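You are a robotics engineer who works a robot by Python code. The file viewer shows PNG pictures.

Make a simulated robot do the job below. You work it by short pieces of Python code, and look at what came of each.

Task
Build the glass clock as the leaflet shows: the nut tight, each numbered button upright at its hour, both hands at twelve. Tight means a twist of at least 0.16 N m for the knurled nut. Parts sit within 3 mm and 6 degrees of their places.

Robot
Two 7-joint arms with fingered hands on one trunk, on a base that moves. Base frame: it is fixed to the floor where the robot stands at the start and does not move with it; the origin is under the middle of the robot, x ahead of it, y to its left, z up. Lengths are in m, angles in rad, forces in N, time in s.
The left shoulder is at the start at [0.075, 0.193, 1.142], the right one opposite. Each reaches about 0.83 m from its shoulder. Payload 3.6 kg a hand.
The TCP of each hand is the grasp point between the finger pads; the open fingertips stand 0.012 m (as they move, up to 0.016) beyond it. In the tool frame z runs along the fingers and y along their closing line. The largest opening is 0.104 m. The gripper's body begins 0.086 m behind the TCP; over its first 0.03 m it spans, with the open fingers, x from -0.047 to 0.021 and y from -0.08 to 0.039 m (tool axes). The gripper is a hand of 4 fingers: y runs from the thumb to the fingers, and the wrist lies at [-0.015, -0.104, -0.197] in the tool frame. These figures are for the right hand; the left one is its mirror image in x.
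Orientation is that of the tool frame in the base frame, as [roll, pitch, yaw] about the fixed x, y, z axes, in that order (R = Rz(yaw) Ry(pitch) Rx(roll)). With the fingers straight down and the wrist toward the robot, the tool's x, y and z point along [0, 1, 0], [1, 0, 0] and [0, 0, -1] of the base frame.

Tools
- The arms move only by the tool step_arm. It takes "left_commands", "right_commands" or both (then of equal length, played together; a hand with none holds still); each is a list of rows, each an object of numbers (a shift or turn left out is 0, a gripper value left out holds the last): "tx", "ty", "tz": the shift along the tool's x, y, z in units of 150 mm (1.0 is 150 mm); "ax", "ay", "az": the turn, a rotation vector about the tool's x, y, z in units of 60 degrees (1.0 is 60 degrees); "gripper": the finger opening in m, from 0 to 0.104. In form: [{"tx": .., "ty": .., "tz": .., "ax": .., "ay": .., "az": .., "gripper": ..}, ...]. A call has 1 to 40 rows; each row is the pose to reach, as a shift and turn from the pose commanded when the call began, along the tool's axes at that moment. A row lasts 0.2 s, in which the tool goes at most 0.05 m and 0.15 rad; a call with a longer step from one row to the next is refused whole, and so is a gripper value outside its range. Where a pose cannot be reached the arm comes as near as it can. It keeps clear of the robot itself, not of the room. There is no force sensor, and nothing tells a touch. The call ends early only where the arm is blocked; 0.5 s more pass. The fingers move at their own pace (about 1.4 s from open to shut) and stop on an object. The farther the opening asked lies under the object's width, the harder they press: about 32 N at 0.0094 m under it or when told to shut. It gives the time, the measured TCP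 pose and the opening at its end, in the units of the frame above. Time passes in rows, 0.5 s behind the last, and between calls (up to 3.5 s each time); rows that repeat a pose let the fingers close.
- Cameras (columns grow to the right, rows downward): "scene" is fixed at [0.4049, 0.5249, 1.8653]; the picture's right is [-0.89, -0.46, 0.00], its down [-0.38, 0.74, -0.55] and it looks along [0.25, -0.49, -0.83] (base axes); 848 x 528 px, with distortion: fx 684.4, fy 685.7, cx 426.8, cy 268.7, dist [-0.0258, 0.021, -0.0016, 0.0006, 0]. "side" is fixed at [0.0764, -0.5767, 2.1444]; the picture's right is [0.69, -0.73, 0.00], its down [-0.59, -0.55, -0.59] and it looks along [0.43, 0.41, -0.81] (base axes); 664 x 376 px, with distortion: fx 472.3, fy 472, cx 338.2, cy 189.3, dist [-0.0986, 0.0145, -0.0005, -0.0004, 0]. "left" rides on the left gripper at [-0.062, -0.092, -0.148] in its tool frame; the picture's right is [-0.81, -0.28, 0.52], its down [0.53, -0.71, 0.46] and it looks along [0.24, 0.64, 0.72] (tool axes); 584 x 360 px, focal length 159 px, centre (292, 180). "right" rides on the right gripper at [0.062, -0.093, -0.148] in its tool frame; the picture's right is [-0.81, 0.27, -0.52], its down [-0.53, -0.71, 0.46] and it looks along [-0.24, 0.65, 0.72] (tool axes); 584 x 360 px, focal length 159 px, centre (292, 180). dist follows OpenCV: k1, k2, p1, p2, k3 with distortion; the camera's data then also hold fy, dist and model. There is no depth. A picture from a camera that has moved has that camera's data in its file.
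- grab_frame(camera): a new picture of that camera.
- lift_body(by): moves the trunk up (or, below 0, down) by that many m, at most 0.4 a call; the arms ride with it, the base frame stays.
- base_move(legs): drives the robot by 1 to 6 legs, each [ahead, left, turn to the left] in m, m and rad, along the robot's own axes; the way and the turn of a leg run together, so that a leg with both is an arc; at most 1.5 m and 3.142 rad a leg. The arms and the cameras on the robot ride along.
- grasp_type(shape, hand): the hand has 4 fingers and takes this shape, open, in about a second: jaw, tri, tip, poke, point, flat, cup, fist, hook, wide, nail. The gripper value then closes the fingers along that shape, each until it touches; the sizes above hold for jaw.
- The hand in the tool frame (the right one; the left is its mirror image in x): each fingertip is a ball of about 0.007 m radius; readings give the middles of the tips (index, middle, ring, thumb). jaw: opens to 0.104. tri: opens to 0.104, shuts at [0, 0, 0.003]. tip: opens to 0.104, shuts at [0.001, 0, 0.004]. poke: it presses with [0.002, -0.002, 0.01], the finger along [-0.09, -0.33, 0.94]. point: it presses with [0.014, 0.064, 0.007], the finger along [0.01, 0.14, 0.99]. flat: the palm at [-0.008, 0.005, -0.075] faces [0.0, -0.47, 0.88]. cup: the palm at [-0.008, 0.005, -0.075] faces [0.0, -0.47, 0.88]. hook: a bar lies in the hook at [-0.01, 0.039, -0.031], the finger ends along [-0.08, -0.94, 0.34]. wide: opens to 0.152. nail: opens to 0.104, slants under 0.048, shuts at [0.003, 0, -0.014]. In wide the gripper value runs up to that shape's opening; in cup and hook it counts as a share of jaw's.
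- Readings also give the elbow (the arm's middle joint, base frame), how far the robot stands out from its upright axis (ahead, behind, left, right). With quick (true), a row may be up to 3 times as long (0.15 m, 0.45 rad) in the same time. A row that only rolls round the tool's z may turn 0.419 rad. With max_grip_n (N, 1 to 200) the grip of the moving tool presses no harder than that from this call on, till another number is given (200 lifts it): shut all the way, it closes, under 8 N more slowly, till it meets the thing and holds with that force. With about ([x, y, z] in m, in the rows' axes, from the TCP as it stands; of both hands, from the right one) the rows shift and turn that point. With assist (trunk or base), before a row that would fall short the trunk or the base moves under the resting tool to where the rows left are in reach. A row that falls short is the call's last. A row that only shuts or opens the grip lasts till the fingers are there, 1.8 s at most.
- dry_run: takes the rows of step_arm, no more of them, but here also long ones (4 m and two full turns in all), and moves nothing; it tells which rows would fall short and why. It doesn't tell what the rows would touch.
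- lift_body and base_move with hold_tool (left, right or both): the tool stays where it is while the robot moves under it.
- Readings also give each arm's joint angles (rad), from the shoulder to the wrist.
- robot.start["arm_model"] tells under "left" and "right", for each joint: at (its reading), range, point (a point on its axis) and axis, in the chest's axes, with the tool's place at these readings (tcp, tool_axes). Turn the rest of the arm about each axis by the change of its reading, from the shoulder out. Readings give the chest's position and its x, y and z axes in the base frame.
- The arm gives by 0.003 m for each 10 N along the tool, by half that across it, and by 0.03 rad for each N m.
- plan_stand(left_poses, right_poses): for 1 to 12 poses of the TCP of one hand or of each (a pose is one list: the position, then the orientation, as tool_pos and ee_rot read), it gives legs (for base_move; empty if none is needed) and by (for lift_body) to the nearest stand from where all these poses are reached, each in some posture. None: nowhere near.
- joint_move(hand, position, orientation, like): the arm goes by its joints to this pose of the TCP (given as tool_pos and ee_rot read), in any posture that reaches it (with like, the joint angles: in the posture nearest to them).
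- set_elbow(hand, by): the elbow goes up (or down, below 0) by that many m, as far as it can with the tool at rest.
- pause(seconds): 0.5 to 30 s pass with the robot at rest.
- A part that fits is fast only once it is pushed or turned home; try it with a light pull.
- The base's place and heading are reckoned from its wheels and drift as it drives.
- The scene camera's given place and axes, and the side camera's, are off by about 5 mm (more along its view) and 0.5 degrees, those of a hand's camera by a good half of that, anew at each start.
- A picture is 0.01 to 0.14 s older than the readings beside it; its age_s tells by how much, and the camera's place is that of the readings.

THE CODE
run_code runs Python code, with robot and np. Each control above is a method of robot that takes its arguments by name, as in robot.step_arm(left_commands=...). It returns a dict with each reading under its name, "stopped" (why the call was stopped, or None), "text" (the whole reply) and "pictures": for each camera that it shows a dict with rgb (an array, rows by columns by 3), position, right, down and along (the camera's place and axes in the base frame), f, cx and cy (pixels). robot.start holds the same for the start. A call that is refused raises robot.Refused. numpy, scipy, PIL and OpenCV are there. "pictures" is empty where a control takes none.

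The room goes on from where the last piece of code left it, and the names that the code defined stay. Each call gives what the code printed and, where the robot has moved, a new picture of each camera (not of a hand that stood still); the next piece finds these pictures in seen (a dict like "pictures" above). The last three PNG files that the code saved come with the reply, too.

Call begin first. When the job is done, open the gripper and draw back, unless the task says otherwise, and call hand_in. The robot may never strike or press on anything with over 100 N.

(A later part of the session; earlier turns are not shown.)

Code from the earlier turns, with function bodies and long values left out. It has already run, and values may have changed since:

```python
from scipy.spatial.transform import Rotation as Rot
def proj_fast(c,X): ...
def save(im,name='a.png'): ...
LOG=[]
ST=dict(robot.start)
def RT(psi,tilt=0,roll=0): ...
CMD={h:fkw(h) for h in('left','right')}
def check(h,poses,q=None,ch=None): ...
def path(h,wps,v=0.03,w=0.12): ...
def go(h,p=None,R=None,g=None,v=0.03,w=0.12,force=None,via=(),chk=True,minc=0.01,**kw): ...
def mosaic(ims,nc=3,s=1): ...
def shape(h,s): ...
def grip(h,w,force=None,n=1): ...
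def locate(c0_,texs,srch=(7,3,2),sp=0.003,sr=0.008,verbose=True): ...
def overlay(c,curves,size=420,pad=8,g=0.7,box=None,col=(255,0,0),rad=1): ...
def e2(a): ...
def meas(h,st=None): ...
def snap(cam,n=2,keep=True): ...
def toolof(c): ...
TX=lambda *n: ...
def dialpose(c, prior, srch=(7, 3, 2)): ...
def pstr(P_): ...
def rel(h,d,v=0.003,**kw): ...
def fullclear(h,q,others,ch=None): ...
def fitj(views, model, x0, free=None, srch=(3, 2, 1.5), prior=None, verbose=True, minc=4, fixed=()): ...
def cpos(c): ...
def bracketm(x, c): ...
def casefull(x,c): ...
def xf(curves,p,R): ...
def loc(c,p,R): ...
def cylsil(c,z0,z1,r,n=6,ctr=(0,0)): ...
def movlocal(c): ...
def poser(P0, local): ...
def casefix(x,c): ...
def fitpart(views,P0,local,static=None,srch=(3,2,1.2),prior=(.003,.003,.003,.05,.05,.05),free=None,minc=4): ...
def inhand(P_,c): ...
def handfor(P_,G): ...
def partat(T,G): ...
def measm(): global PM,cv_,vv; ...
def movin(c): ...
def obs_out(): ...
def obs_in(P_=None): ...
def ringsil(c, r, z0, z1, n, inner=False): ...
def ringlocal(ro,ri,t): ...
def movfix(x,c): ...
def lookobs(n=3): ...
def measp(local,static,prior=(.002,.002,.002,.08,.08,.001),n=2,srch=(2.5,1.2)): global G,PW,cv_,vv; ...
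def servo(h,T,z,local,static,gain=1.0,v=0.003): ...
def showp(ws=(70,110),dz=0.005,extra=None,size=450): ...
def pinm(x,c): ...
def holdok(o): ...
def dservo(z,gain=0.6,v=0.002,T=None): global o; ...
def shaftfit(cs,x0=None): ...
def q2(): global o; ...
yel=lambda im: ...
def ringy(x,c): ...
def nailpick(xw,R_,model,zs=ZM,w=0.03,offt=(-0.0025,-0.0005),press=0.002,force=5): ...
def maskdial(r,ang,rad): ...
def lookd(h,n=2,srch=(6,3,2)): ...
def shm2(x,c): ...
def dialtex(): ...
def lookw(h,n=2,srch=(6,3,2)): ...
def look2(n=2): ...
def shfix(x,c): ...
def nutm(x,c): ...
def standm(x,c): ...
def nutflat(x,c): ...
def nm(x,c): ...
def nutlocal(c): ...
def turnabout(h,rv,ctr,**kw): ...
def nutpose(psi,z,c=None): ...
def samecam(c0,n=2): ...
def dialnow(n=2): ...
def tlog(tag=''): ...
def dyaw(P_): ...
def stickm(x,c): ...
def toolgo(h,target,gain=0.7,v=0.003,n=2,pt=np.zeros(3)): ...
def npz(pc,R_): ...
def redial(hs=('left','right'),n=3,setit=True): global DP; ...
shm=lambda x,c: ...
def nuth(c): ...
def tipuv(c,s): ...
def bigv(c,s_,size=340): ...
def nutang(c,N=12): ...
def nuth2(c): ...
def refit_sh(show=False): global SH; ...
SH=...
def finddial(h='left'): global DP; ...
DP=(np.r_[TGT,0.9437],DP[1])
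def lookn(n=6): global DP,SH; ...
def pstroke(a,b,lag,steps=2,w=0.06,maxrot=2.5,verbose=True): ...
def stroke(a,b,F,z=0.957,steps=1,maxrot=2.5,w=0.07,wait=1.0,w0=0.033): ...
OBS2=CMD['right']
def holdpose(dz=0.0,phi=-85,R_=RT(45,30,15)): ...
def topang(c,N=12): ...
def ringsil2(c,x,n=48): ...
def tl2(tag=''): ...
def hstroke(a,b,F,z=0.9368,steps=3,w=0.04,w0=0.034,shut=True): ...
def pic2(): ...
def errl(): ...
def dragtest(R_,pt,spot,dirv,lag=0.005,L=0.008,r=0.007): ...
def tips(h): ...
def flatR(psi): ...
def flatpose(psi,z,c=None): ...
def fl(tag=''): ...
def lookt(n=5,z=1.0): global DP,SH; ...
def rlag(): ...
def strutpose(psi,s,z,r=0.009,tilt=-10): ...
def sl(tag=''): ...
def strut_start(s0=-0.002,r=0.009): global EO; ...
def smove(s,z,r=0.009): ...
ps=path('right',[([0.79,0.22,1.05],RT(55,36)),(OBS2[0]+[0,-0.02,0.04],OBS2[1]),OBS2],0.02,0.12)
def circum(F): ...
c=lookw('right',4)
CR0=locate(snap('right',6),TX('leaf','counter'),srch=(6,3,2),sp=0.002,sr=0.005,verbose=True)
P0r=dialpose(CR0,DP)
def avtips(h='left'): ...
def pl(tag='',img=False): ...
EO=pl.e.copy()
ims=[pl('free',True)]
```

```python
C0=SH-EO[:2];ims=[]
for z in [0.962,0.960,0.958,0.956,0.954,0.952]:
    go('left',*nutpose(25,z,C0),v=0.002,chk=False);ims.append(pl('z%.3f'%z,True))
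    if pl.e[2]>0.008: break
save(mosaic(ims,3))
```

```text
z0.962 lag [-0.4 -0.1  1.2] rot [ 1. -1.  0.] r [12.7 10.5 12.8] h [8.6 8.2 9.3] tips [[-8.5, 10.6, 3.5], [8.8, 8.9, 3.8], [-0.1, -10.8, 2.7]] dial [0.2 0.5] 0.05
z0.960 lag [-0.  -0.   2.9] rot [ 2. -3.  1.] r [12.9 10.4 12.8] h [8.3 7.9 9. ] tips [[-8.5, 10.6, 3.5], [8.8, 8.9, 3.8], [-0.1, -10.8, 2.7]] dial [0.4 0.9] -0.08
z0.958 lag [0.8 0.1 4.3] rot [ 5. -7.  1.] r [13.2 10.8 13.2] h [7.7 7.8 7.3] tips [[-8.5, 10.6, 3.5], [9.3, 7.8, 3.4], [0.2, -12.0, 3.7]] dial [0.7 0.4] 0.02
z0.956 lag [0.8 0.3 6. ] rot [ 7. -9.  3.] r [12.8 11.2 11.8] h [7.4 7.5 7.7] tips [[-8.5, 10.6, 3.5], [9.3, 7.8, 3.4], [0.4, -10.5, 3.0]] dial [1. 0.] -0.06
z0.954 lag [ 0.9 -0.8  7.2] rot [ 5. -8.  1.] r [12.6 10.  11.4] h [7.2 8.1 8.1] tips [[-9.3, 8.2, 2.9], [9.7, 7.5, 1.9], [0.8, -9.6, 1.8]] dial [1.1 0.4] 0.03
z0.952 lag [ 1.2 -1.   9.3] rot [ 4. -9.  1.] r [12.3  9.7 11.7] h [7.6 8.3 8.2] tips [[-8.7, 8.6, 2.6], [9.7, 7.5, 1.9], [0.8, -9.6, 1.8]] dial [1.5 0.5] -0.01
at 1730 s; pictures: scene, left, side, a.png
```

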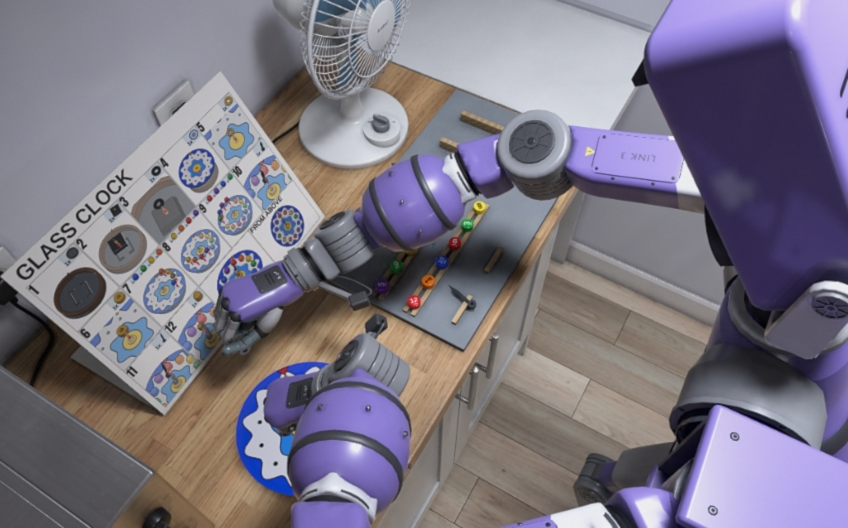

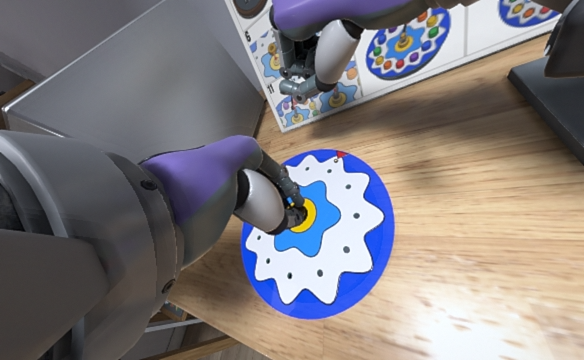

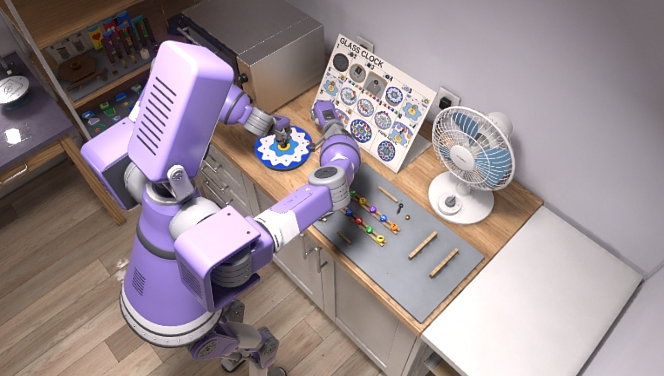

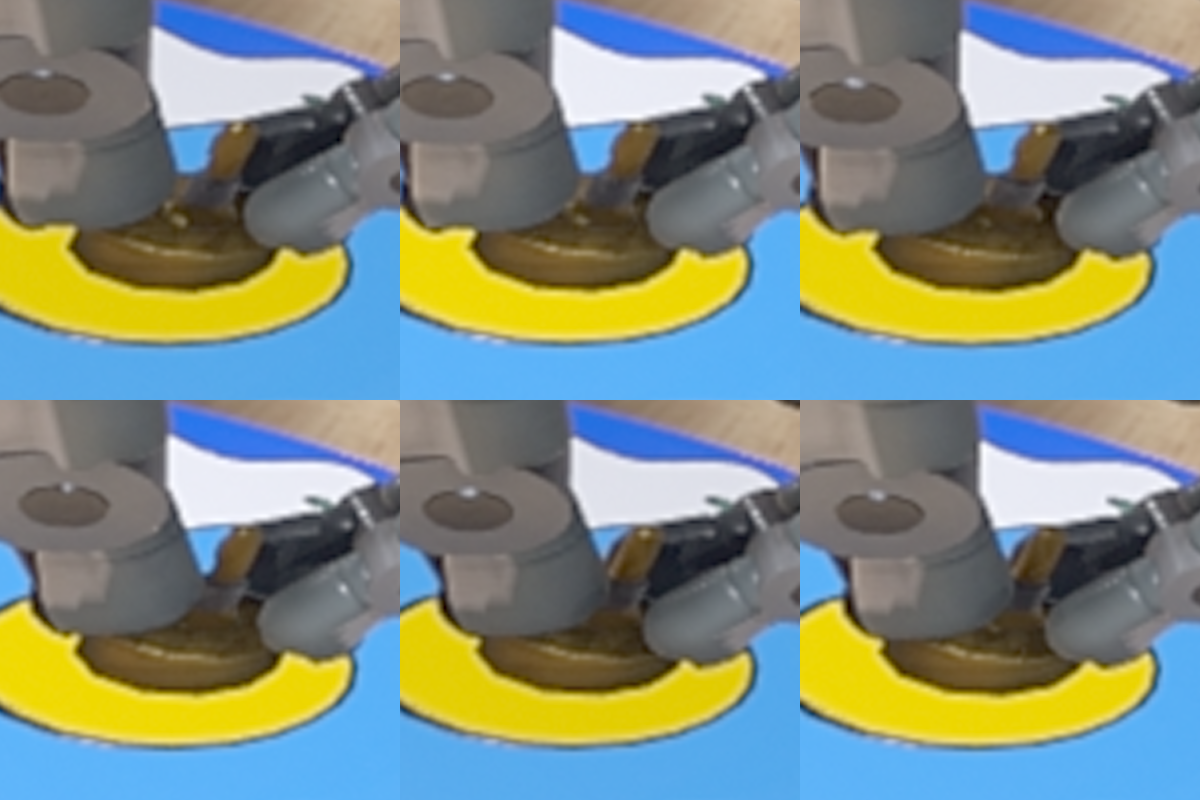

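```python
ims=[]
def nutim(c,sz=400): return overlay(c,[],sz,box=[*proj_fast(CR0,np.r_[SH,0.952][None])[0],80],g=0.45)
C1=C0-np.array([0.0005,-0.0005])
for ps in [20,14,8,0,-10,-20]:
    go('left',*nutpose(ps,0.952,C1),w=0.05,chk=False);pl('psi %d'%ps);c=samecam(CR0,6);ims.append(nutim(c))
    if np.linalg.norm(pl.dd)>0.004: break
save(mosaic(ims,3))
```

```text
psi 20 lag [ 1.7 -1.5  9.3] rot [ 0. -7.  5.] r [12.2  8.8 11.8] h [7.6 8.1 7.9] tips [[-8.7, 8.6, 2.6], [8.9, 6.3, 2.0], [-0.2, -10.0, 2.2]] dial [1.3 0.1] 0.03
psi 14 lag [ 1.6 -1.2  9.2] rot [ 3. -2.  8.] r [12.7  9.2 12.1] h [7. 8. 8.] tips [[-8.2, 9.9, 3.1], [8.9, 6.3, 2.0], [-1.0, -10.6, 2.0]] dial [ 1. -0.] -0.02
psi 8 lag [ 1.3 -1.1  9.4] rot [ 5. -9.  4.] r [12.5  9.2 12.1] h [7.2 8.3 8.1] tips [[-8.2, 9.9, 3.1], [8.9, 6.3, 2.0], [-1.9, -10.2, 2.0]] dial [ 1.1 -0. ] -0.01
psi 0 lag [ 1.2 -0.9  9.3] rot [-3. -6.  5.] r [12.   9.1 12.3] h [7.1 8.1 6.7] tips [[-8.2, 9.9, 3.1], [8.9, 6.3, 2.0], [-2.9, -9.7, 3.4]] dial [ 1.5 -0. ] -0.08
psi -10 lag [ 0.9 -1.2  9. ] rot [-2. -4.  4.] r [13.4  8.6 13. ] h [7.  9.  7.6] tips [[-9.8, 9.4, 2.9], [8.9, 5.9, 0.8], [-4.6, -9.7, 2.2]] dial [ 1.2 -0. ] 0.01
psi -20 lag [ 0.5 -1.   8.7] rot [-5. -3.  7.] r [11.4  7.9 13.6] h [7.2 8.2 7.4] tips [[-8.0, 8.9, 2.4], [8.8, 4.2, 1.3], [-5.6, -9.6, 2.1]] dial [ 1.1 -0.2] -0.04
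at 1736 s; pictures: scene, left, side, a.png
```

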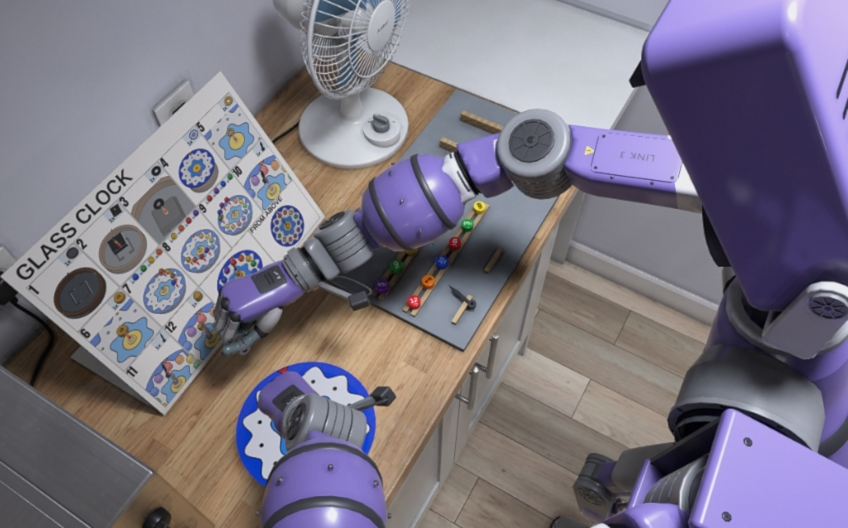

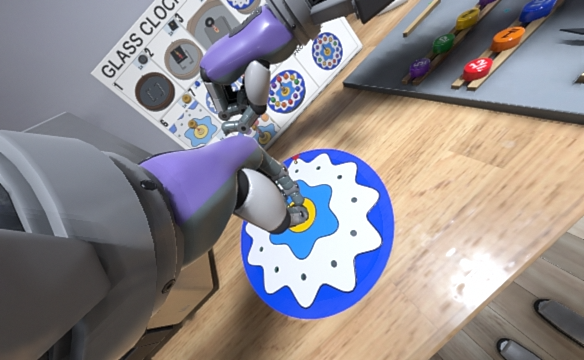

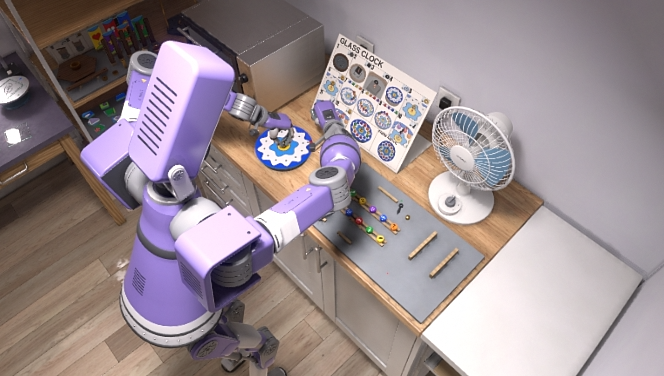

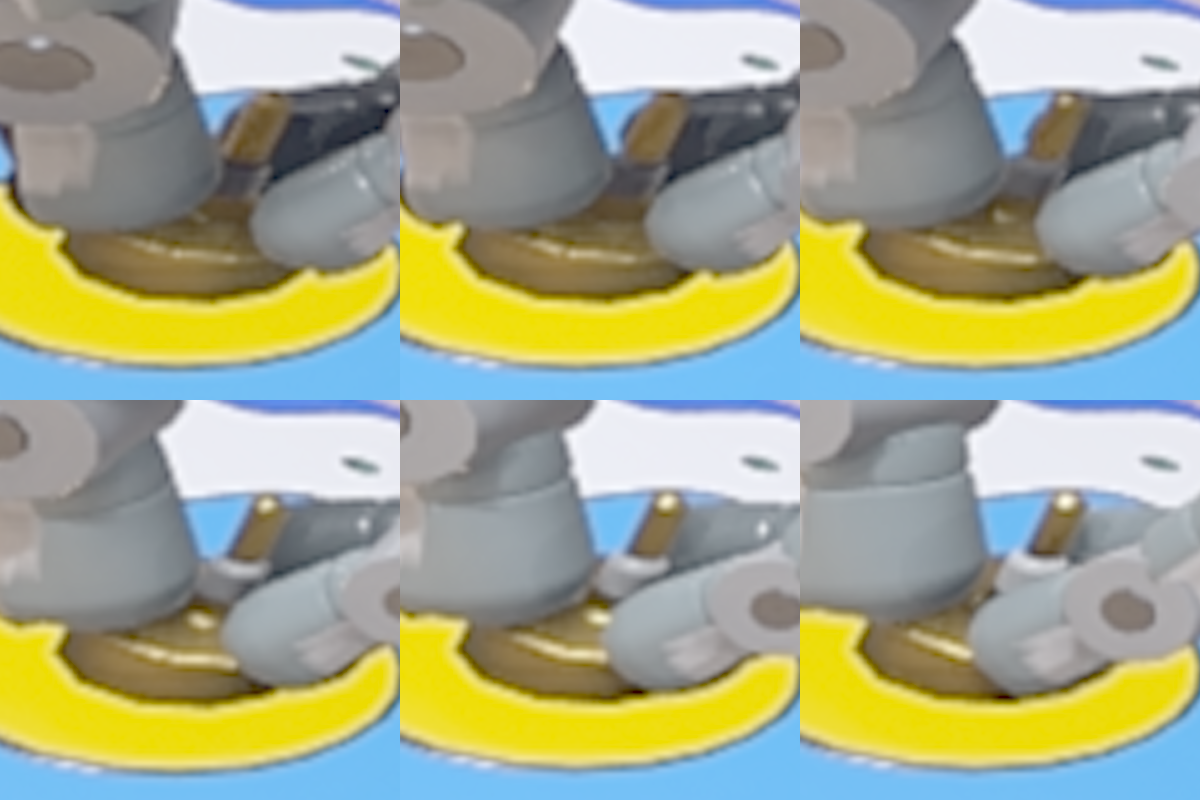

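```python
ims=[]
for ps in [-28,-36,-44,-52]:
    go('left',*nutpose(ps,0.952,C1),w=0.05,chk=False);pl('psi %d'%ps);c=samecam(CR0,6);ims.append(nutim(c))
    if np.linalg.norm(pl.dd)>0.004 or pl.e[2]<0.006: break
save(mosaic(ims,2))
```

```text
psi -28 lag [ 0.8 -1.1  8.6] rot [-3. -6. 10.] r [11.8  8.9 13.5] h [7.1 8.  7.1] tips [[-8.0, 8.9, 2.4], [9.6, 5.0, 1.4], [-6.9, -9.0, 2.2]] dial [ 1.1 -0.1] -0.03
psi -36 lag [ 1.  -1.2  8.8] rot [ 1. -3. 10.] r [13.9  8.7 13.4] h [6.6 9.1 7.7] tips [[-9.3, 10.3, 3.0], [9.0, 4.6, 0.5], [-7.6, -9.2, 1.9]] dial [ 0.8 -0.1] -0.06
psi -44 lag [ 1.1 -1.2  8.8] rot [-7. -6.  9.] r [12.4  7.5 13.1] h [6.6 8.6 7.6] tips [[-8.2, 9.1, 3.1], [8.3, 3.2, 1.1], [-8.1, -8.3, 1.9]] dial [ 0.8 -0.1] -0.04
psi -52 lag [ 0.5 -2.1  8.6] rot [ 1. -3.  8.] r [13.6  8.6 14.9] h [6.6 8.7 7. ] tips [[-8.5, 8.0, 2.9], [10.2, 4.5, 0.8], [-9.4, -8.5, 2.4]] dial [1.1 0.5] -0.15
at 1741 s; pictures: scene, left, side, a.png
```

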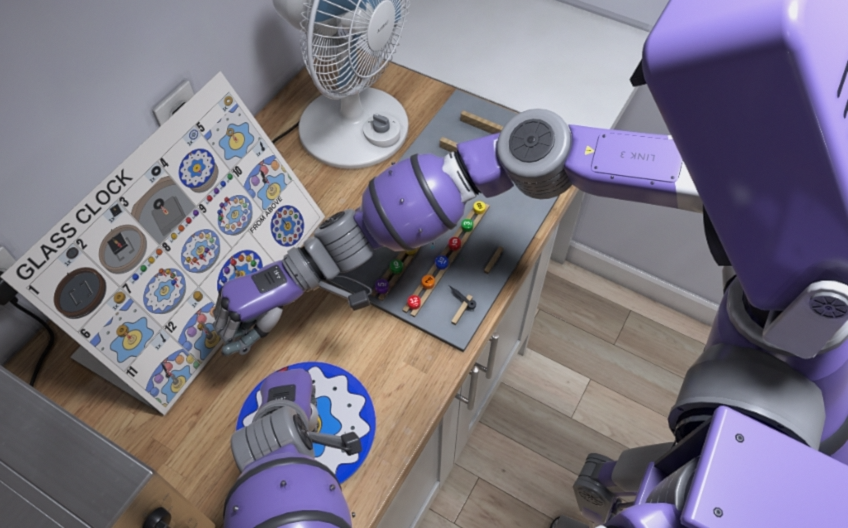

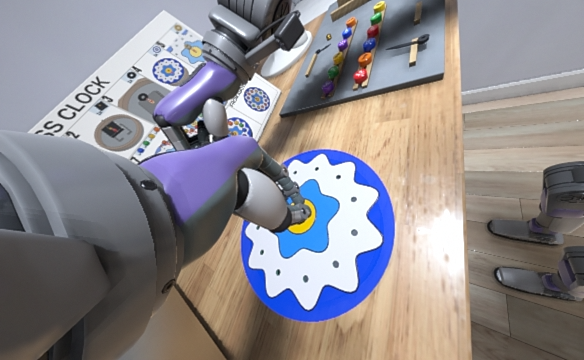

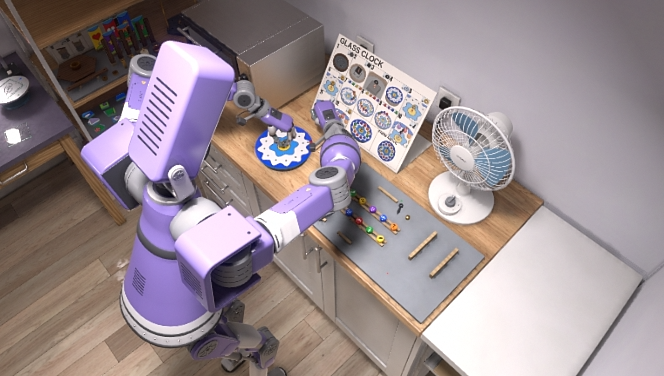

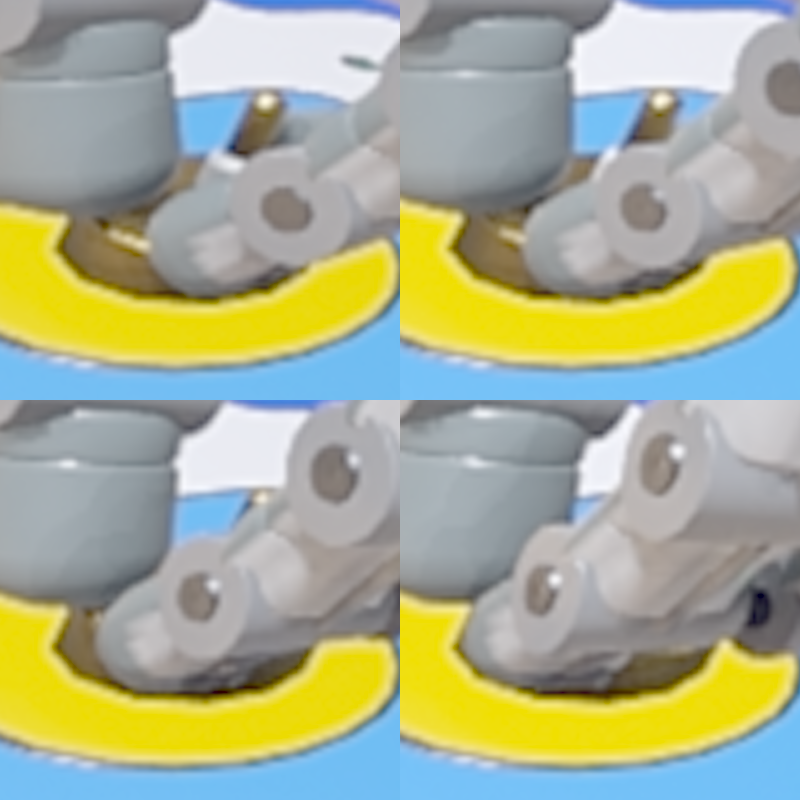

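```python
go('left',*nutpose(-52,0.968,C1),v=0.003,chk=False);pl('up')
go('left',*nutpose(28,0.985,C1),via=[nutpose(-52,0.985,C1)],v=0.006,w=0.12,chk=False)
c=samecam(CR0,6);P_=dialpose(c,DP);print(nutang(c),pstr(P_));im0=nutim(c)
go('left',*nutpose(25,0.968,C1),v=0.003,chk=False);pl('base 25')
for ps in [20,14,8,0,-10,-20,-28,-36,-44,-52]:
    go('left',*nutpose(ps,0.968,C1),w=0.05,chk=False);pl('base %d'%ps)
save(im0)
```

```text
up lag [-0.   0.2 -0.9] rot [ 2.  0. -2.] r [11.3 11.7 13.2] h [11.5 11.6 12.4] tips [[-7.5, 10.1, 4.4], [9.1, 9.9, 4.3], [-0.6, -11.2, 3.5]] dial [-0.1  0. ] 0.04
([(0.144, 20.0)], array([0.7074, 0.2917, 0.9531])) [0.7081 0.2927 0.9429] yaw -35.52 tilt [-0.06 -0.34]
base 25 lag [-0.6  0.1 -1.4] rot [ 4. -1.  2.] r [10.8 12.6 13.1] h [11.  11.2 11.9] tips [[-7.5, 10.1, 4.4], [9.1, 9.9, 4.3], [-0.6, -11.2, 3.5]] dial [-0. -0.] 0.12
base 20 lag [-0.2 -0.6 -1.4] rot [ 5. -1.  2.] r [11.5 11.  13.7] h [11.1 11.2 11.9] tips [[-7.5, 10.1, 4.4], [9.1, 9.9, 4.3], [-0.6, -11.2, 3.5]] dial [0.3 0.8] 0.07
base 14 lag [-0.6  0.8 -1.1] rot [6. 3. 9.] r [10.5 12.9 13.1] h [11.2 11.4 12.2] tips [[-7.5, 10.1, 4.4], [9.1, 9.9, 4.3], [-0.6, -11.2, 3.5]] dial [-0.   0.1] 0.11
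base 8 lag [-0.   0.3 -0.6] rot [ 7.  3. 10.] r [11.  12.5 13. ] h [11.8 12.  12.7] tips [[-7.5, 10.1, 4.4], [9.1, 9.9, 4.3], [-0.6, -11.2, 3.5]] dial [0.1 0.1] 0.02
base 0 lag [-0.  -0.3 -1. ] rot [5. 0. 3.] r [11.5 12.1 12.9] h [11.4 11.5 12.3] tips [[-7.5, 10.1, 4.4], [9.1, 9.9, 4.3], [-0.6, -11.2, 3.5]] dial [-0.1  0. ] 0.05
base -10 lag [ 0.2  0.3 -0.5] rot [ 7. -0. 10.] r [11.2 12.6 12.7] h [11.9 12.  12.8] tips [[-7.5, 10.1, 4.4], [9.1, 9.9, 4.3], [-0.6, -11.2, 3.5]] dial [-0.1 -0. ] 0.07
base -20 lag [-0.2  0.6 -0.6] rot [6. 3. 2.] r [10.5 12.2 13.5] h [11.8 11.9 12.8] tips [[-7.5, 10.1, 4.4], [9.1, 9.9, 4.3], [-0.6, -11.2, 3.5]] dial [ 0.  -0.2] 0.07
base -28 lag [-0.1  0.8 -0.2] rot [ 1. -0.  4.] r [10.5 12.2 13.5] h [12.2 12.3 13.1] tips [[-7.5, 10.1, 4.4], [9.1, 9.9, 4.3], [-0.6, -11.2, 3.5]] dial [-0.1 -0.1] 0.08
base -36 lag [ 0.2  1.7 -0.3] rot [ 8.  2. 12.] r [ 9.5 12.5 14.1] h [12.  12.2 13. ] tips [[-7.5, 10.1, 4.4], [9.1, 9.9, 4.3], [-0.6, -11.2, 3.5]] dial [ 0.1 -0.2] -0.0
base -44 lag [ 0.7  0.9 -0. ] rot [ 6. -2.  4.] r [10.6 12.8 13. ] h [12.3 12.5 13.3] tips [[-7.5, 10.1, 4.4], [9.1, 9.9, 4.3], [-0.6, -11.2, 3.5]] dial [-0.2  0.1] 0.07
base -52 lag [0.2 0.6 0.3] rot [ 3. -3. 12.] r [10.7 11.9 13.6] h [12.7 12.9 13.6] tips [[-7.5, 10.1, 4.4], [9.1, 9.9, 4.3], [-0.6, -11.2, 3.5]] dial [-0.  -0.2] 0.01
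at 1759 s; pictures: scene, left, side, a.png
```

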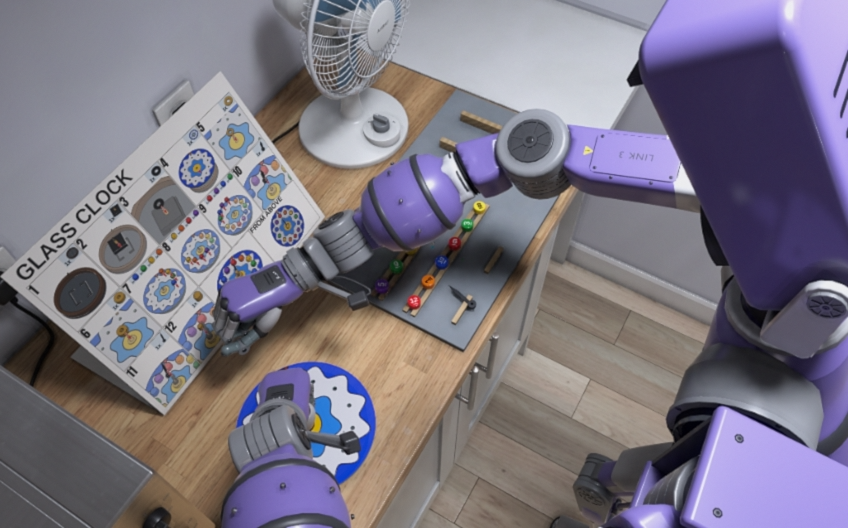

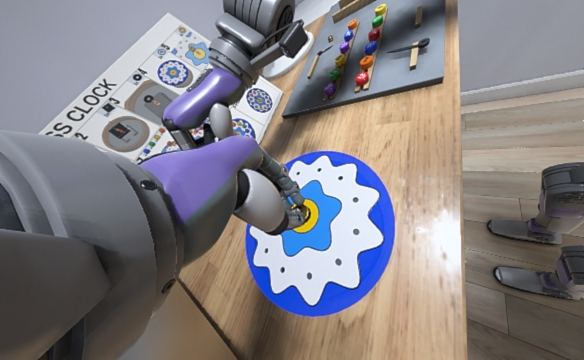

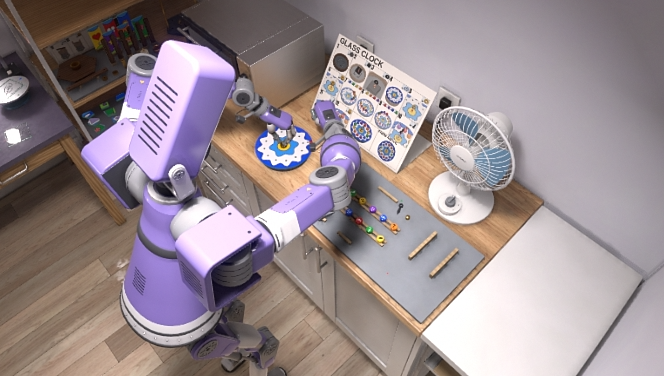

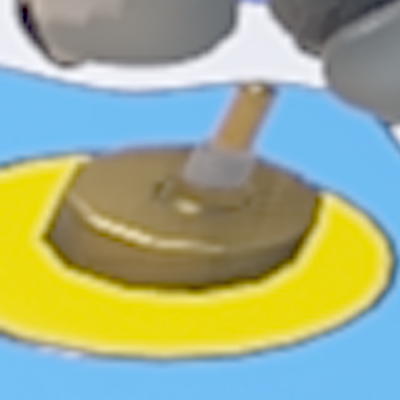

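```python
go('left',*nutpose(30,0.976,C1),via=[nutpose(-52,0.976,C1)],v=0.006,w=0.12,chk=False,g=0.02)
grip('left',0.011,n=3)
pl.e0=np.zeros(3);pl.r0=np.zeros(3)
go('left',*nutpose(30,0.968,C0),v=0.003,chk=False);pl('free');EO=pl.e.copy()
C0=SH-EO[:2]+np.array([-0.0003,0.0003])
go('left',*nutpose(30,0.965,C0),v=0.003,chk=False);pl('free');pl.e0=pl.e.copy();pl.r0=pl.rv.copy()
ims=[]
for z in [0.959,0.956,0.953,0.950,0.947,0.944]:
    go('left',*nutpose(30,z,C0),v=0.002,chk=False);pl('z%.3f'%z);ims.append(nutim(dialnow.c))
    if pl.e[2]>0.012 or np.linalg.norm(pl.dd)>0.004: break
save(mosaic(ims,3))
```

```text
free lag [-1.9 -1.5  1.3] rot [-5.  1. -7.] r [14.5 13.3 16.2] h [12.7 12.9 13.6] tips [[-8.8, 13.3, 4.1], [7.9, 13.5, 3.8], [-0.9, -13.8, 3.3]] dial [0.2 0.4] 0.0
free lag [-2.2 -2.2  1.4] rot [-5.  1. -6.] r [14.6 12.8 16.5] h [ 9.8 10.  10.6] tips [[-8.8, 13.3, 4.1], [7.9, 13.5, 3.8], [-0.9, -13.8, 3.3]] dial [0.3 0.9] 0.02
z0.959 lag [1.2 1.  2.9] rot [ 2. -5.  1.] r [15.3 12.8 15. ] h [6.7 8.  7.4] tips [[-8.8, 13.3, 4.1], [9.3, 10.5, 2.8], [-0.9, -13.8, 3.3]] dial [0.6 0.6] -0.03
z0.956 lag [2.6 1.  6.3] rot [  5. -11.   0.] r [16.4 12.5 14.1] h [7.2 8.4 7.8] tips [[-8.8, 13.3, 4.1], [8.4, 10.3, 2.8], [-0.9, -13.8, 3.3]] dial [0.9 0.5] 0.04
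z0.953 lag [2.4 1.3 8.6] rot [  6. -13.   2.] r [15.8 12.9 14.2] h [6.6 8.5 7. ] tips [[-8.8, 13.3, 4.1], [9.1, 9.8, 2.0], [-0.9, -13.8, 3.3]] dial [1.3 0.3] -0.06
z0.950 lag [ 2.4  0.9 11.7] rot [  9. -17.   2.] r [15.5 11.7 14.1] h [6.7 7.3 7.4] tips [[-8.8, 13.3, 4.1], [9.2, 8.8, 3.3], [0.1, -13.2, 2.9]] dial [1.6 0.5] 0.04
z0.947 lag [ 2.   1.  14.7] rot [ 10. -20.   3.] r [14.9 11.9 14.5] h [6.8 7.4 7.4] tips [[-8.8, 13.3, 4.1], [9.2, 8.8, 3.3], [0.1, -13.2, 2.9]] dial [1.9 0.2] 0.03
at 1769 s; pictures: scene, left, side, a.png
```

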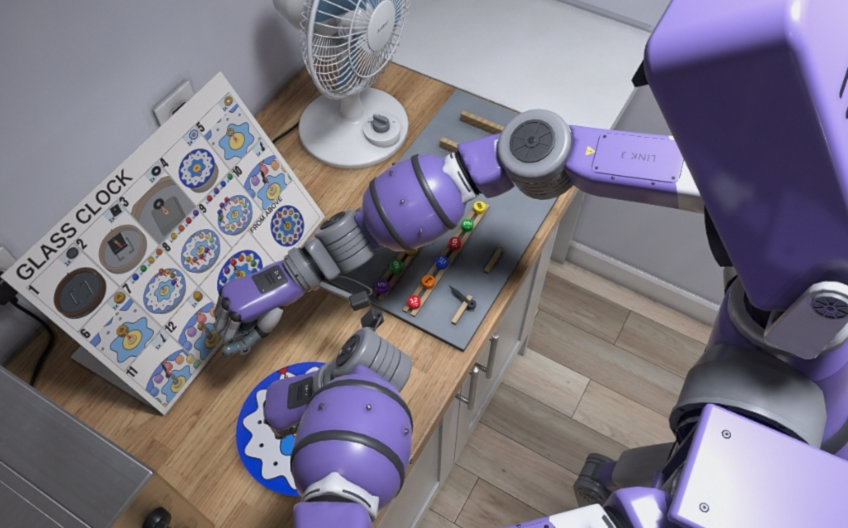

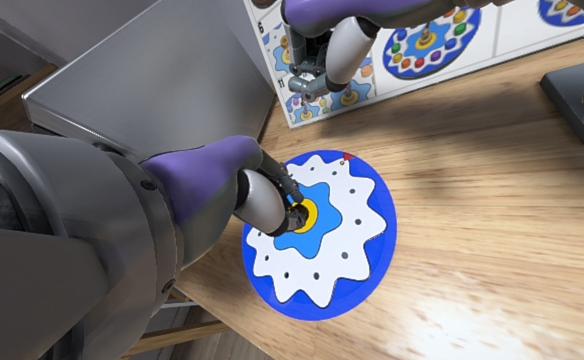

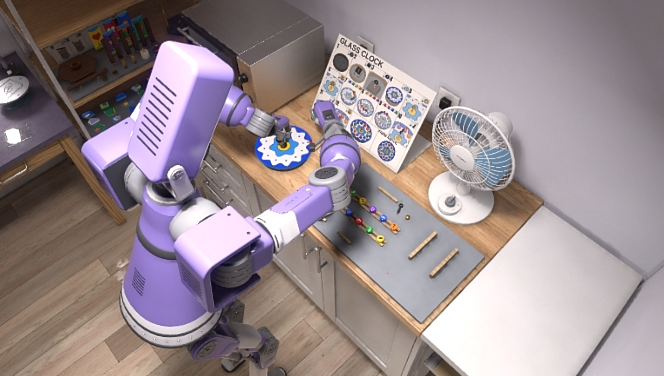

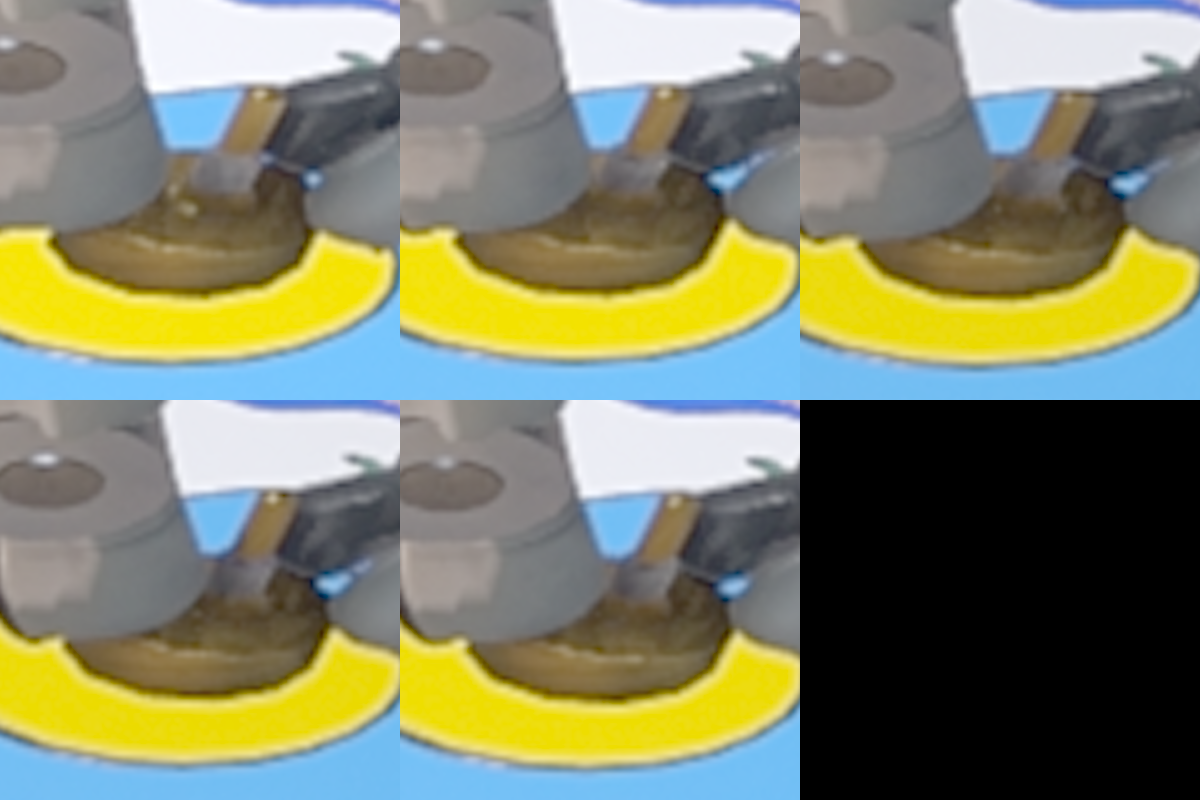

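```python
ims=[]
for ps in [20,10,0,-12,-24,-36,-48]:
    go('left',*nutpose(ps,0.947,C0),w=0.07,chk=False);pl('psi %d'%ps);c=samecam(CR0,4);ims.append(nutim(c,300))
    if np.linalg.norm(pl.dd)>0.005 or pl.e[2]<0.010: break
go('left',np.r_[CMD['left'][0][:2],0.970],None,v=0.003,chk=False);pl('up')
go('left',*nutpose(28,0.985,C1),via=[(np.r_[CMD['left'][0][:2],0.985],None)],v=0.006,w=0.12,chk=False)
c=samecam(CR0,6);P_=dialpose(c,DP);print(nutang(c),pstr(P_));ims.append(nutim(c,300))
save(mosaic(ims,4))
```

```text
psi 20 lag [ 2.1  1.4 14. ] rot [ 11. -20.  14.] r [14.4 13.3 15.6] h [6.  9.1 6.7] tips [[-8.8, 13.3, 4.1], [8.8, 10.6, 1.0], [-0.9, -14.3, 2.9]] dial [ 2.2 -0.1] -0.04
psi 10 lag [ 1.4  1.6 13.7] rot [ 11. -22.  12.] r [13.7 12.2 15.7] h [5.8 8.9 6.8] tips [[-8.8, 13.3, 4.1], [8.8, 10.6, 1.0], [-1.0, -13.1, 2.5]] dial [2.4 0.6] 0.06
psi 0 lag [ 0.9  1.7 13.3] rot [ 12. -21.   8.] r [13.  12.8 18.6] h [5.3 8.6 5.6] tips [[-8.8, 13.3, 4.1], [9.6, 10.2, 0.9], [4.6, -14.8, 3.3]] dial [ 2.1 -0.1] 0.05
psi -12 lag [ 1.1  2.2 13.5] rot [  4. -20.   7.] r [12.4 12.5 17.7] h [5.7 8.6 5.4] tips [[-7.6, 13.3, 3.8], [9.6, 10.2, 0.9], [0.5, -14.7, 3.6]] dial [2.1 0.3] -0.08
psi -24 lag [ 2.3  1.  11.7] rot [  7. -11.  13.] r [14.1 11.4 15.5] h [3.6 7.4 4.4] tips [[-8.7, 12.1, 4.0], [9.4, 7.5, 0.3], [-0.9, -14.5, 3.0]] dial [1.4 0.2] 0.02
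psi -36 lag [ 1.5  0.5 11. ] rot [  2. -14.   7.] r [15.6  9.  17.2] h [3.2 8.3 4.3] tips [[-9.1, 13.5, 3.8], [8.6, 6.0, -1.3], [-2.8, -15.4, 2.4]] dial [1.4 0.2] 0.02
psi -48 lag [ 1.2  0.2 10.5] rot [ 5. -5. 12.] r [16.   8.7 16.8] h [2.5 8.2 3.9] tips [[-8.7, 13.8, 3.9], [9.9, 3.8, -1.8], [-5.4, -13.8, 2.4]] dial [1.6 0.3] 0.01
up lag [ 0.9  2.2 -0.1] rot [2. 1. 3.] r [13.5 12.6 16.9] h [14.9 14.3 15.6] tips [[-9.1, 13.0, 3.9], [8.0, 11.2, 4.4], [-0.4, -14.6, 3.1]] dial [-0.   0.1] 0.02
([(0.145, 20.5)], array([0.7077, 0.2912, 0.953 ])) [0.7083 0.2923 0.9427] yaw -35.51 tilt [-0.09 -0.34]
at 1783 s; pictures: scene, left, side, a.png
```

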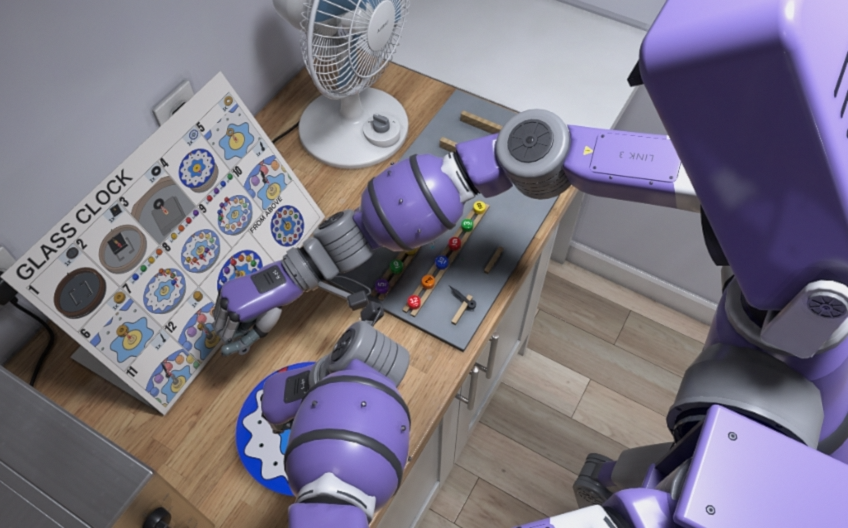

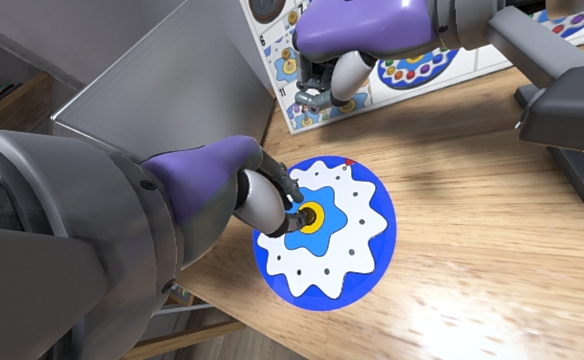

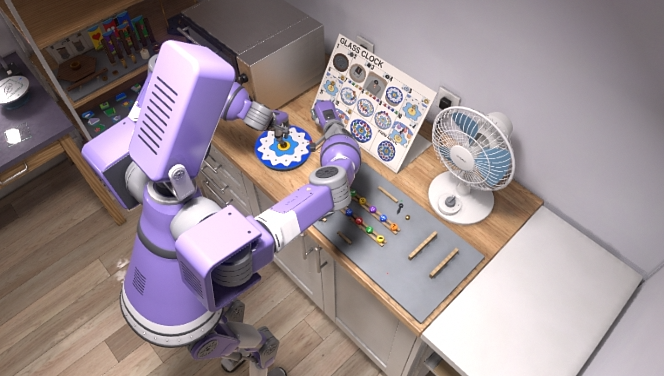

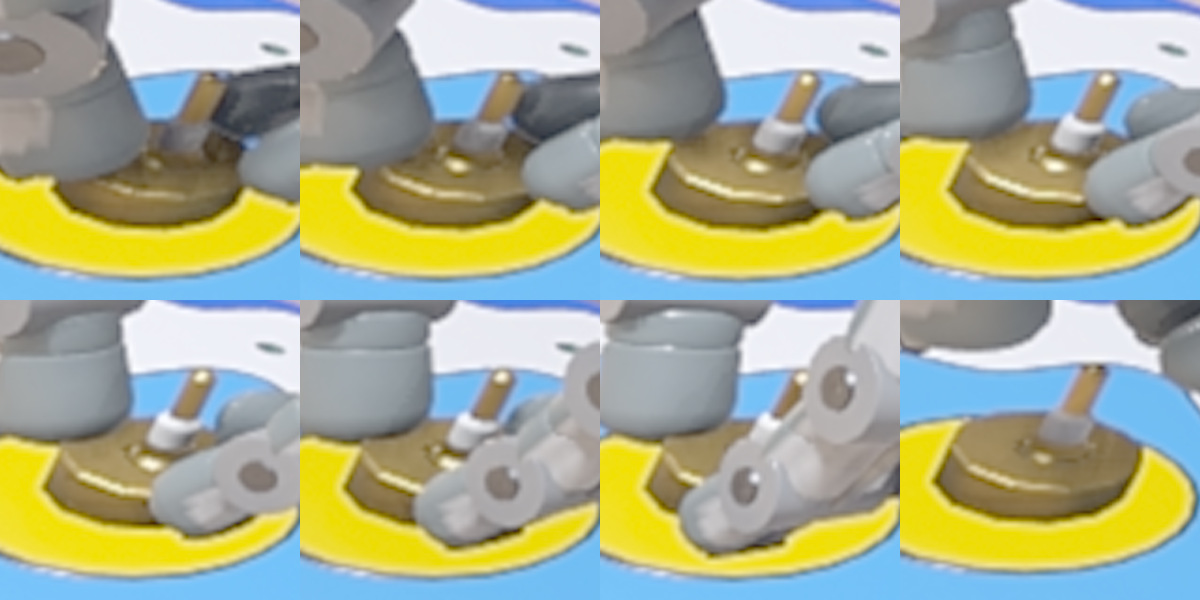

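```python
go('left',np.r_[SH+[0.008,0.004],1.005],RT(28,8),v=0.008,chk=False)
shape('left','poke')
F_=avtips();print((F_*1e3).round(1),ST['left_grip_width'])
PSI=28;TL=8;BALL=F_[0].copy()
Uv=e2(np.radians(PSI-90));Nv=e2(np.radians(PSI));MU=np.array([Uv,Nv,[0,0,1]])
def ppose(s,h,r=0.012):
    R_=RT(PSI,TL);return np.r_[SH,0.9525+h]+r*Nv+s*Uv-R_@BALL,R_
def pk(tag='',n=3):
    c=locate(snap('left',n),TX('leaf','counter'),srch=(8,3,2),sp=0.003,sr=0.01,verbose=False);p,R=toolof(c);Pl=dialpose(c,DP)
    cr=locate(snap('right',2),TX('leaf','counter'),srch=(6,3,2),sp=0.003,sr=0.01,verbose=False);pr,Rr=toolof(cr);pk.cr=cr
    if pk.d0 is None: pk.d0=Pl[0].copy();pk.pr=pr.copy()
    dd=Pl[0]-pk.d0;dd[2]=0
    e=MU@(p-CMD['left'][0]-pk.e0);em=MU@(meas('left')[0]-CMD['left'][0]-pk.m0);rv=MU@(Rot.from_matrix(R@CMD['left'][1].T).as_rotvec()-pk.r0)
    F_=avtips();T_=MU@(p+R@F_[0]-np.r_[SH,0.9525]-dd)
    print(tag,'lag',(e*1e3).round(1),'read',(em*1e3).round(1),'rot',(rv*1e3).round(0),'ball',(T_*1e3).round(1),'in tool',(F_[0]*1e3).round(1),'dial',(MU@dd*1e3)[:2].round(1),round(dyaw(Pl),2),'right',(MU@(pr-pk.pr)*1e3).round(1))
    pk.e=e;pk.T=T_;pk.dd=dd;pk.p=(p,R);return e
def pkzero():
    pk.e0=np.zeros(3);pk.m0=np.zeros(3);pk.r0=np.zeros(3);pk.d0=None;pk('zero');pk.e0=pk.p[0]-CMD['left'][0];pk.m0=meas('left')[0]-CMD['left'][0];pk.r0=Rot.from_matrix(pk.p[1]@CMD['left'][1].T).as_rotvec()
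P_=ppose(-0.003,0.028);go('left',*P_,v=0.005,chk=False);pkzero();EO=pk.e0.copy()
P_=ppose(-0.003,0.012);go('left',P_[0]-EO,P_[1],v=0.003,chk=False);pkzero()
save(overlay(pk.cr,[],700,box=[*proj_fast(CR0,np.r_[SH,0.965][None])[0],130],g=0.6))
```

```text
[[ -1.5   5.4   4.3]
 [  9.   -2.5 -44.7]
 [ 24.2  -7.  -53. ]
 [-10.8   0.1 -38. ]] 0.0
zero lag [ 0.2 -1.3  1. ] read [ 0.5 -0.1  1.1] rot [-4.  0. -4.] ball [-1.4  6.3 29.5] in tool [-2.9  1.2  3.2] dial [0. 0.] -35.9 right [0. 0. 0.]
zero lag [-0.6 -2.3  0.9] read [-0.4 -2.1  1.4] rot [-2. -1. -3.] ball [-2.5  7.3 12.9] in tool [-2.8  1.8  2.8] dial [0. 0.] -35.92 right [0. 0. 0.]
at 1789 s; pictures: scene, left, side, a.png
```

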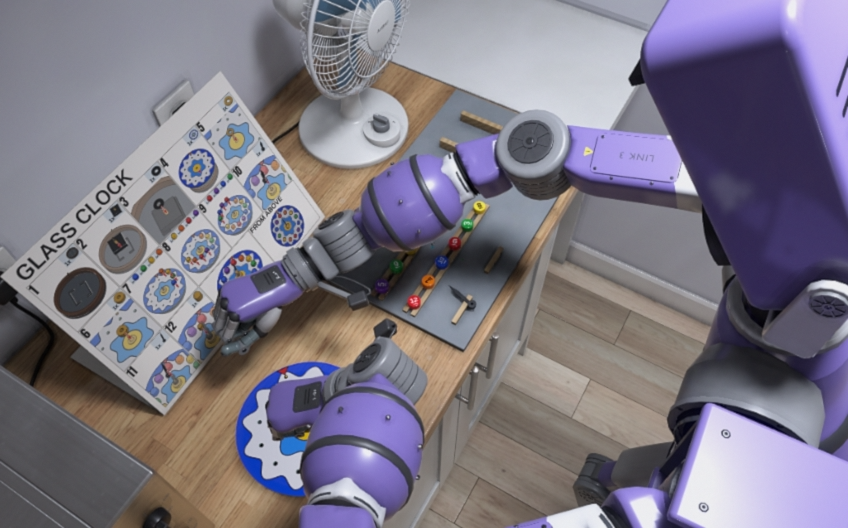

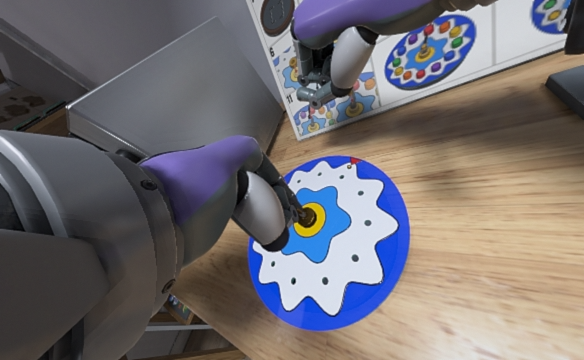

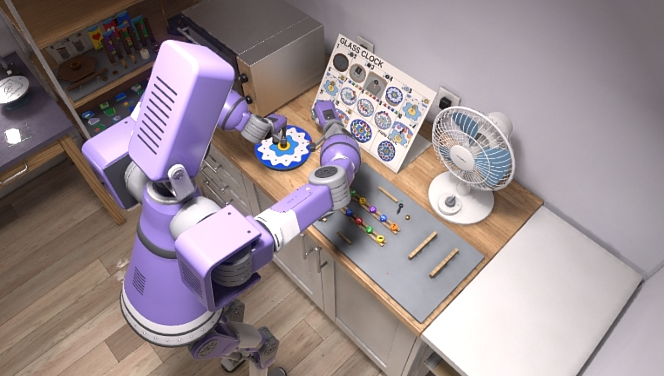

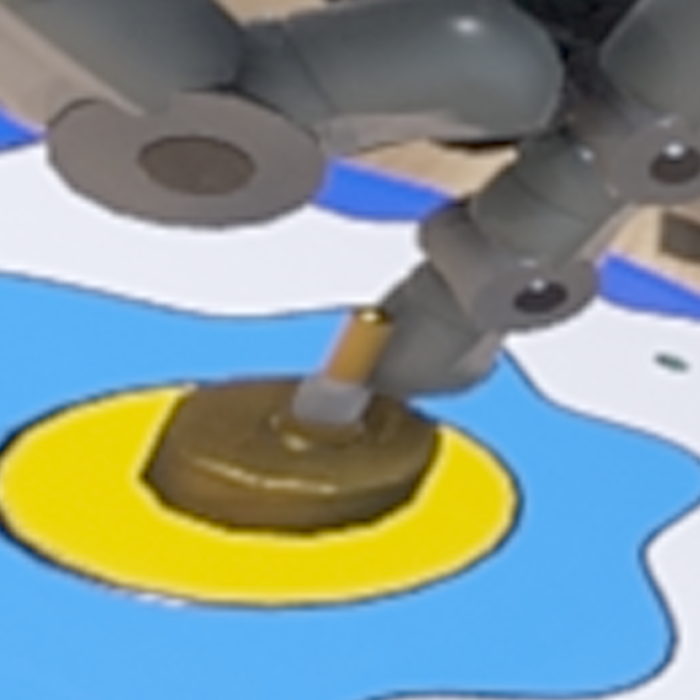

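```python
BALL=np.array([-0.0026,0.0012,0.0032])
def pmove(s,h,r=0.012,v=0.002): P_=ppose(s,h,r);go('left',P_[0]-EO,P_[1],v=v,chk=False)
pmove(-0.003,0.015,0.0125);pmove(-0.003,0.011,0.0125);pkzero()
print(pk.T)
EO=pk.e0.copy();pmove(-0.003,0.0105,0.0122);pkzero()
ims=[]
for h in [0.006,0.003,0.0,-0.003,-0.006]:
    pmove(-0.003,h,0.0122);pk('h %.1f'%(h*1e3));ims.append(nutim(pk.cr))
    if pk.e[2]>0.0105 or pk.T[2]<0.003: break
save(mosaic(ims,3))
```

```text
zero lag [-0.1 -2.   0.4] read [ 0.2 -2.2  0.1] rot [-2. -0. -3.] ball [-3.2 10.6 10.9] in tool [-2.7  0.   2.6] dial [0. 0.] -35.77 right [0. 0. 0.]
[-0.0032  0.0106  0.0109]
zero lag [-0.4 -2.2 -0.2] read [-0.1 -2.5 -0.2] rot [-2. -1. -3.] ball [-3.2 10.7 10.4] in tool [-2.7  0.   2.6] dial [0. 0.] -35.75 right [0. 0. 0.]
h 6.0 lag [-0.1 -0.1  1.6] read [-0.6  1.5  1.3] rot [-0.  0. -0.] ball [-3.1 10.5  7.5] in tool [-2.7  0.   2.6] dial [-0.1  0. ] -35.75 right [-0. -0.  0.]
h 3.0 lag [ 0.3 -0.1  3.2] read [0.4 1.9 2.8] rot [ 2. -1. -0.] ball [-3.1 11.1  5.5] in tool [-2.4  0.5  3.2] dial [-0.1  0.1] -35.75 right [ 0.1 -0.2  0.2]
h 0.0 lag [0.9 0.7 5.3] read [-0.1  2.8  5.7] rot [ 4. -3. -0.] ball [-2.8 11.   4.8] in tool [-2.2 -0.4  2.9] dial [0. 0.] -35.73 right [-0.2 -0.7  0.2]
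h -3.0 lag [1.3 0.9 8. ] read [0.6 3.3 8.3] rot [ 8. -5. -0.] ball [-2.8 11.6  4.5] in tool [-1.8 -0.1  2.9] dial [ 0.  -0.1] -35.73 right [-0.4 -1.2  0.3]
h -6.0 lag [1.  1.  5.8] read [1.2 2.1 5. ] rot [ 8. -4. -1.] ball [-3.2 17.6 -0.9] in tool [-1.5  5.6  4. ] dial [-0.1 -0.1] -35.66 right [-0.  -0.6  0.5]
at 1795 s; pictures: scene, left, side, a.png
```

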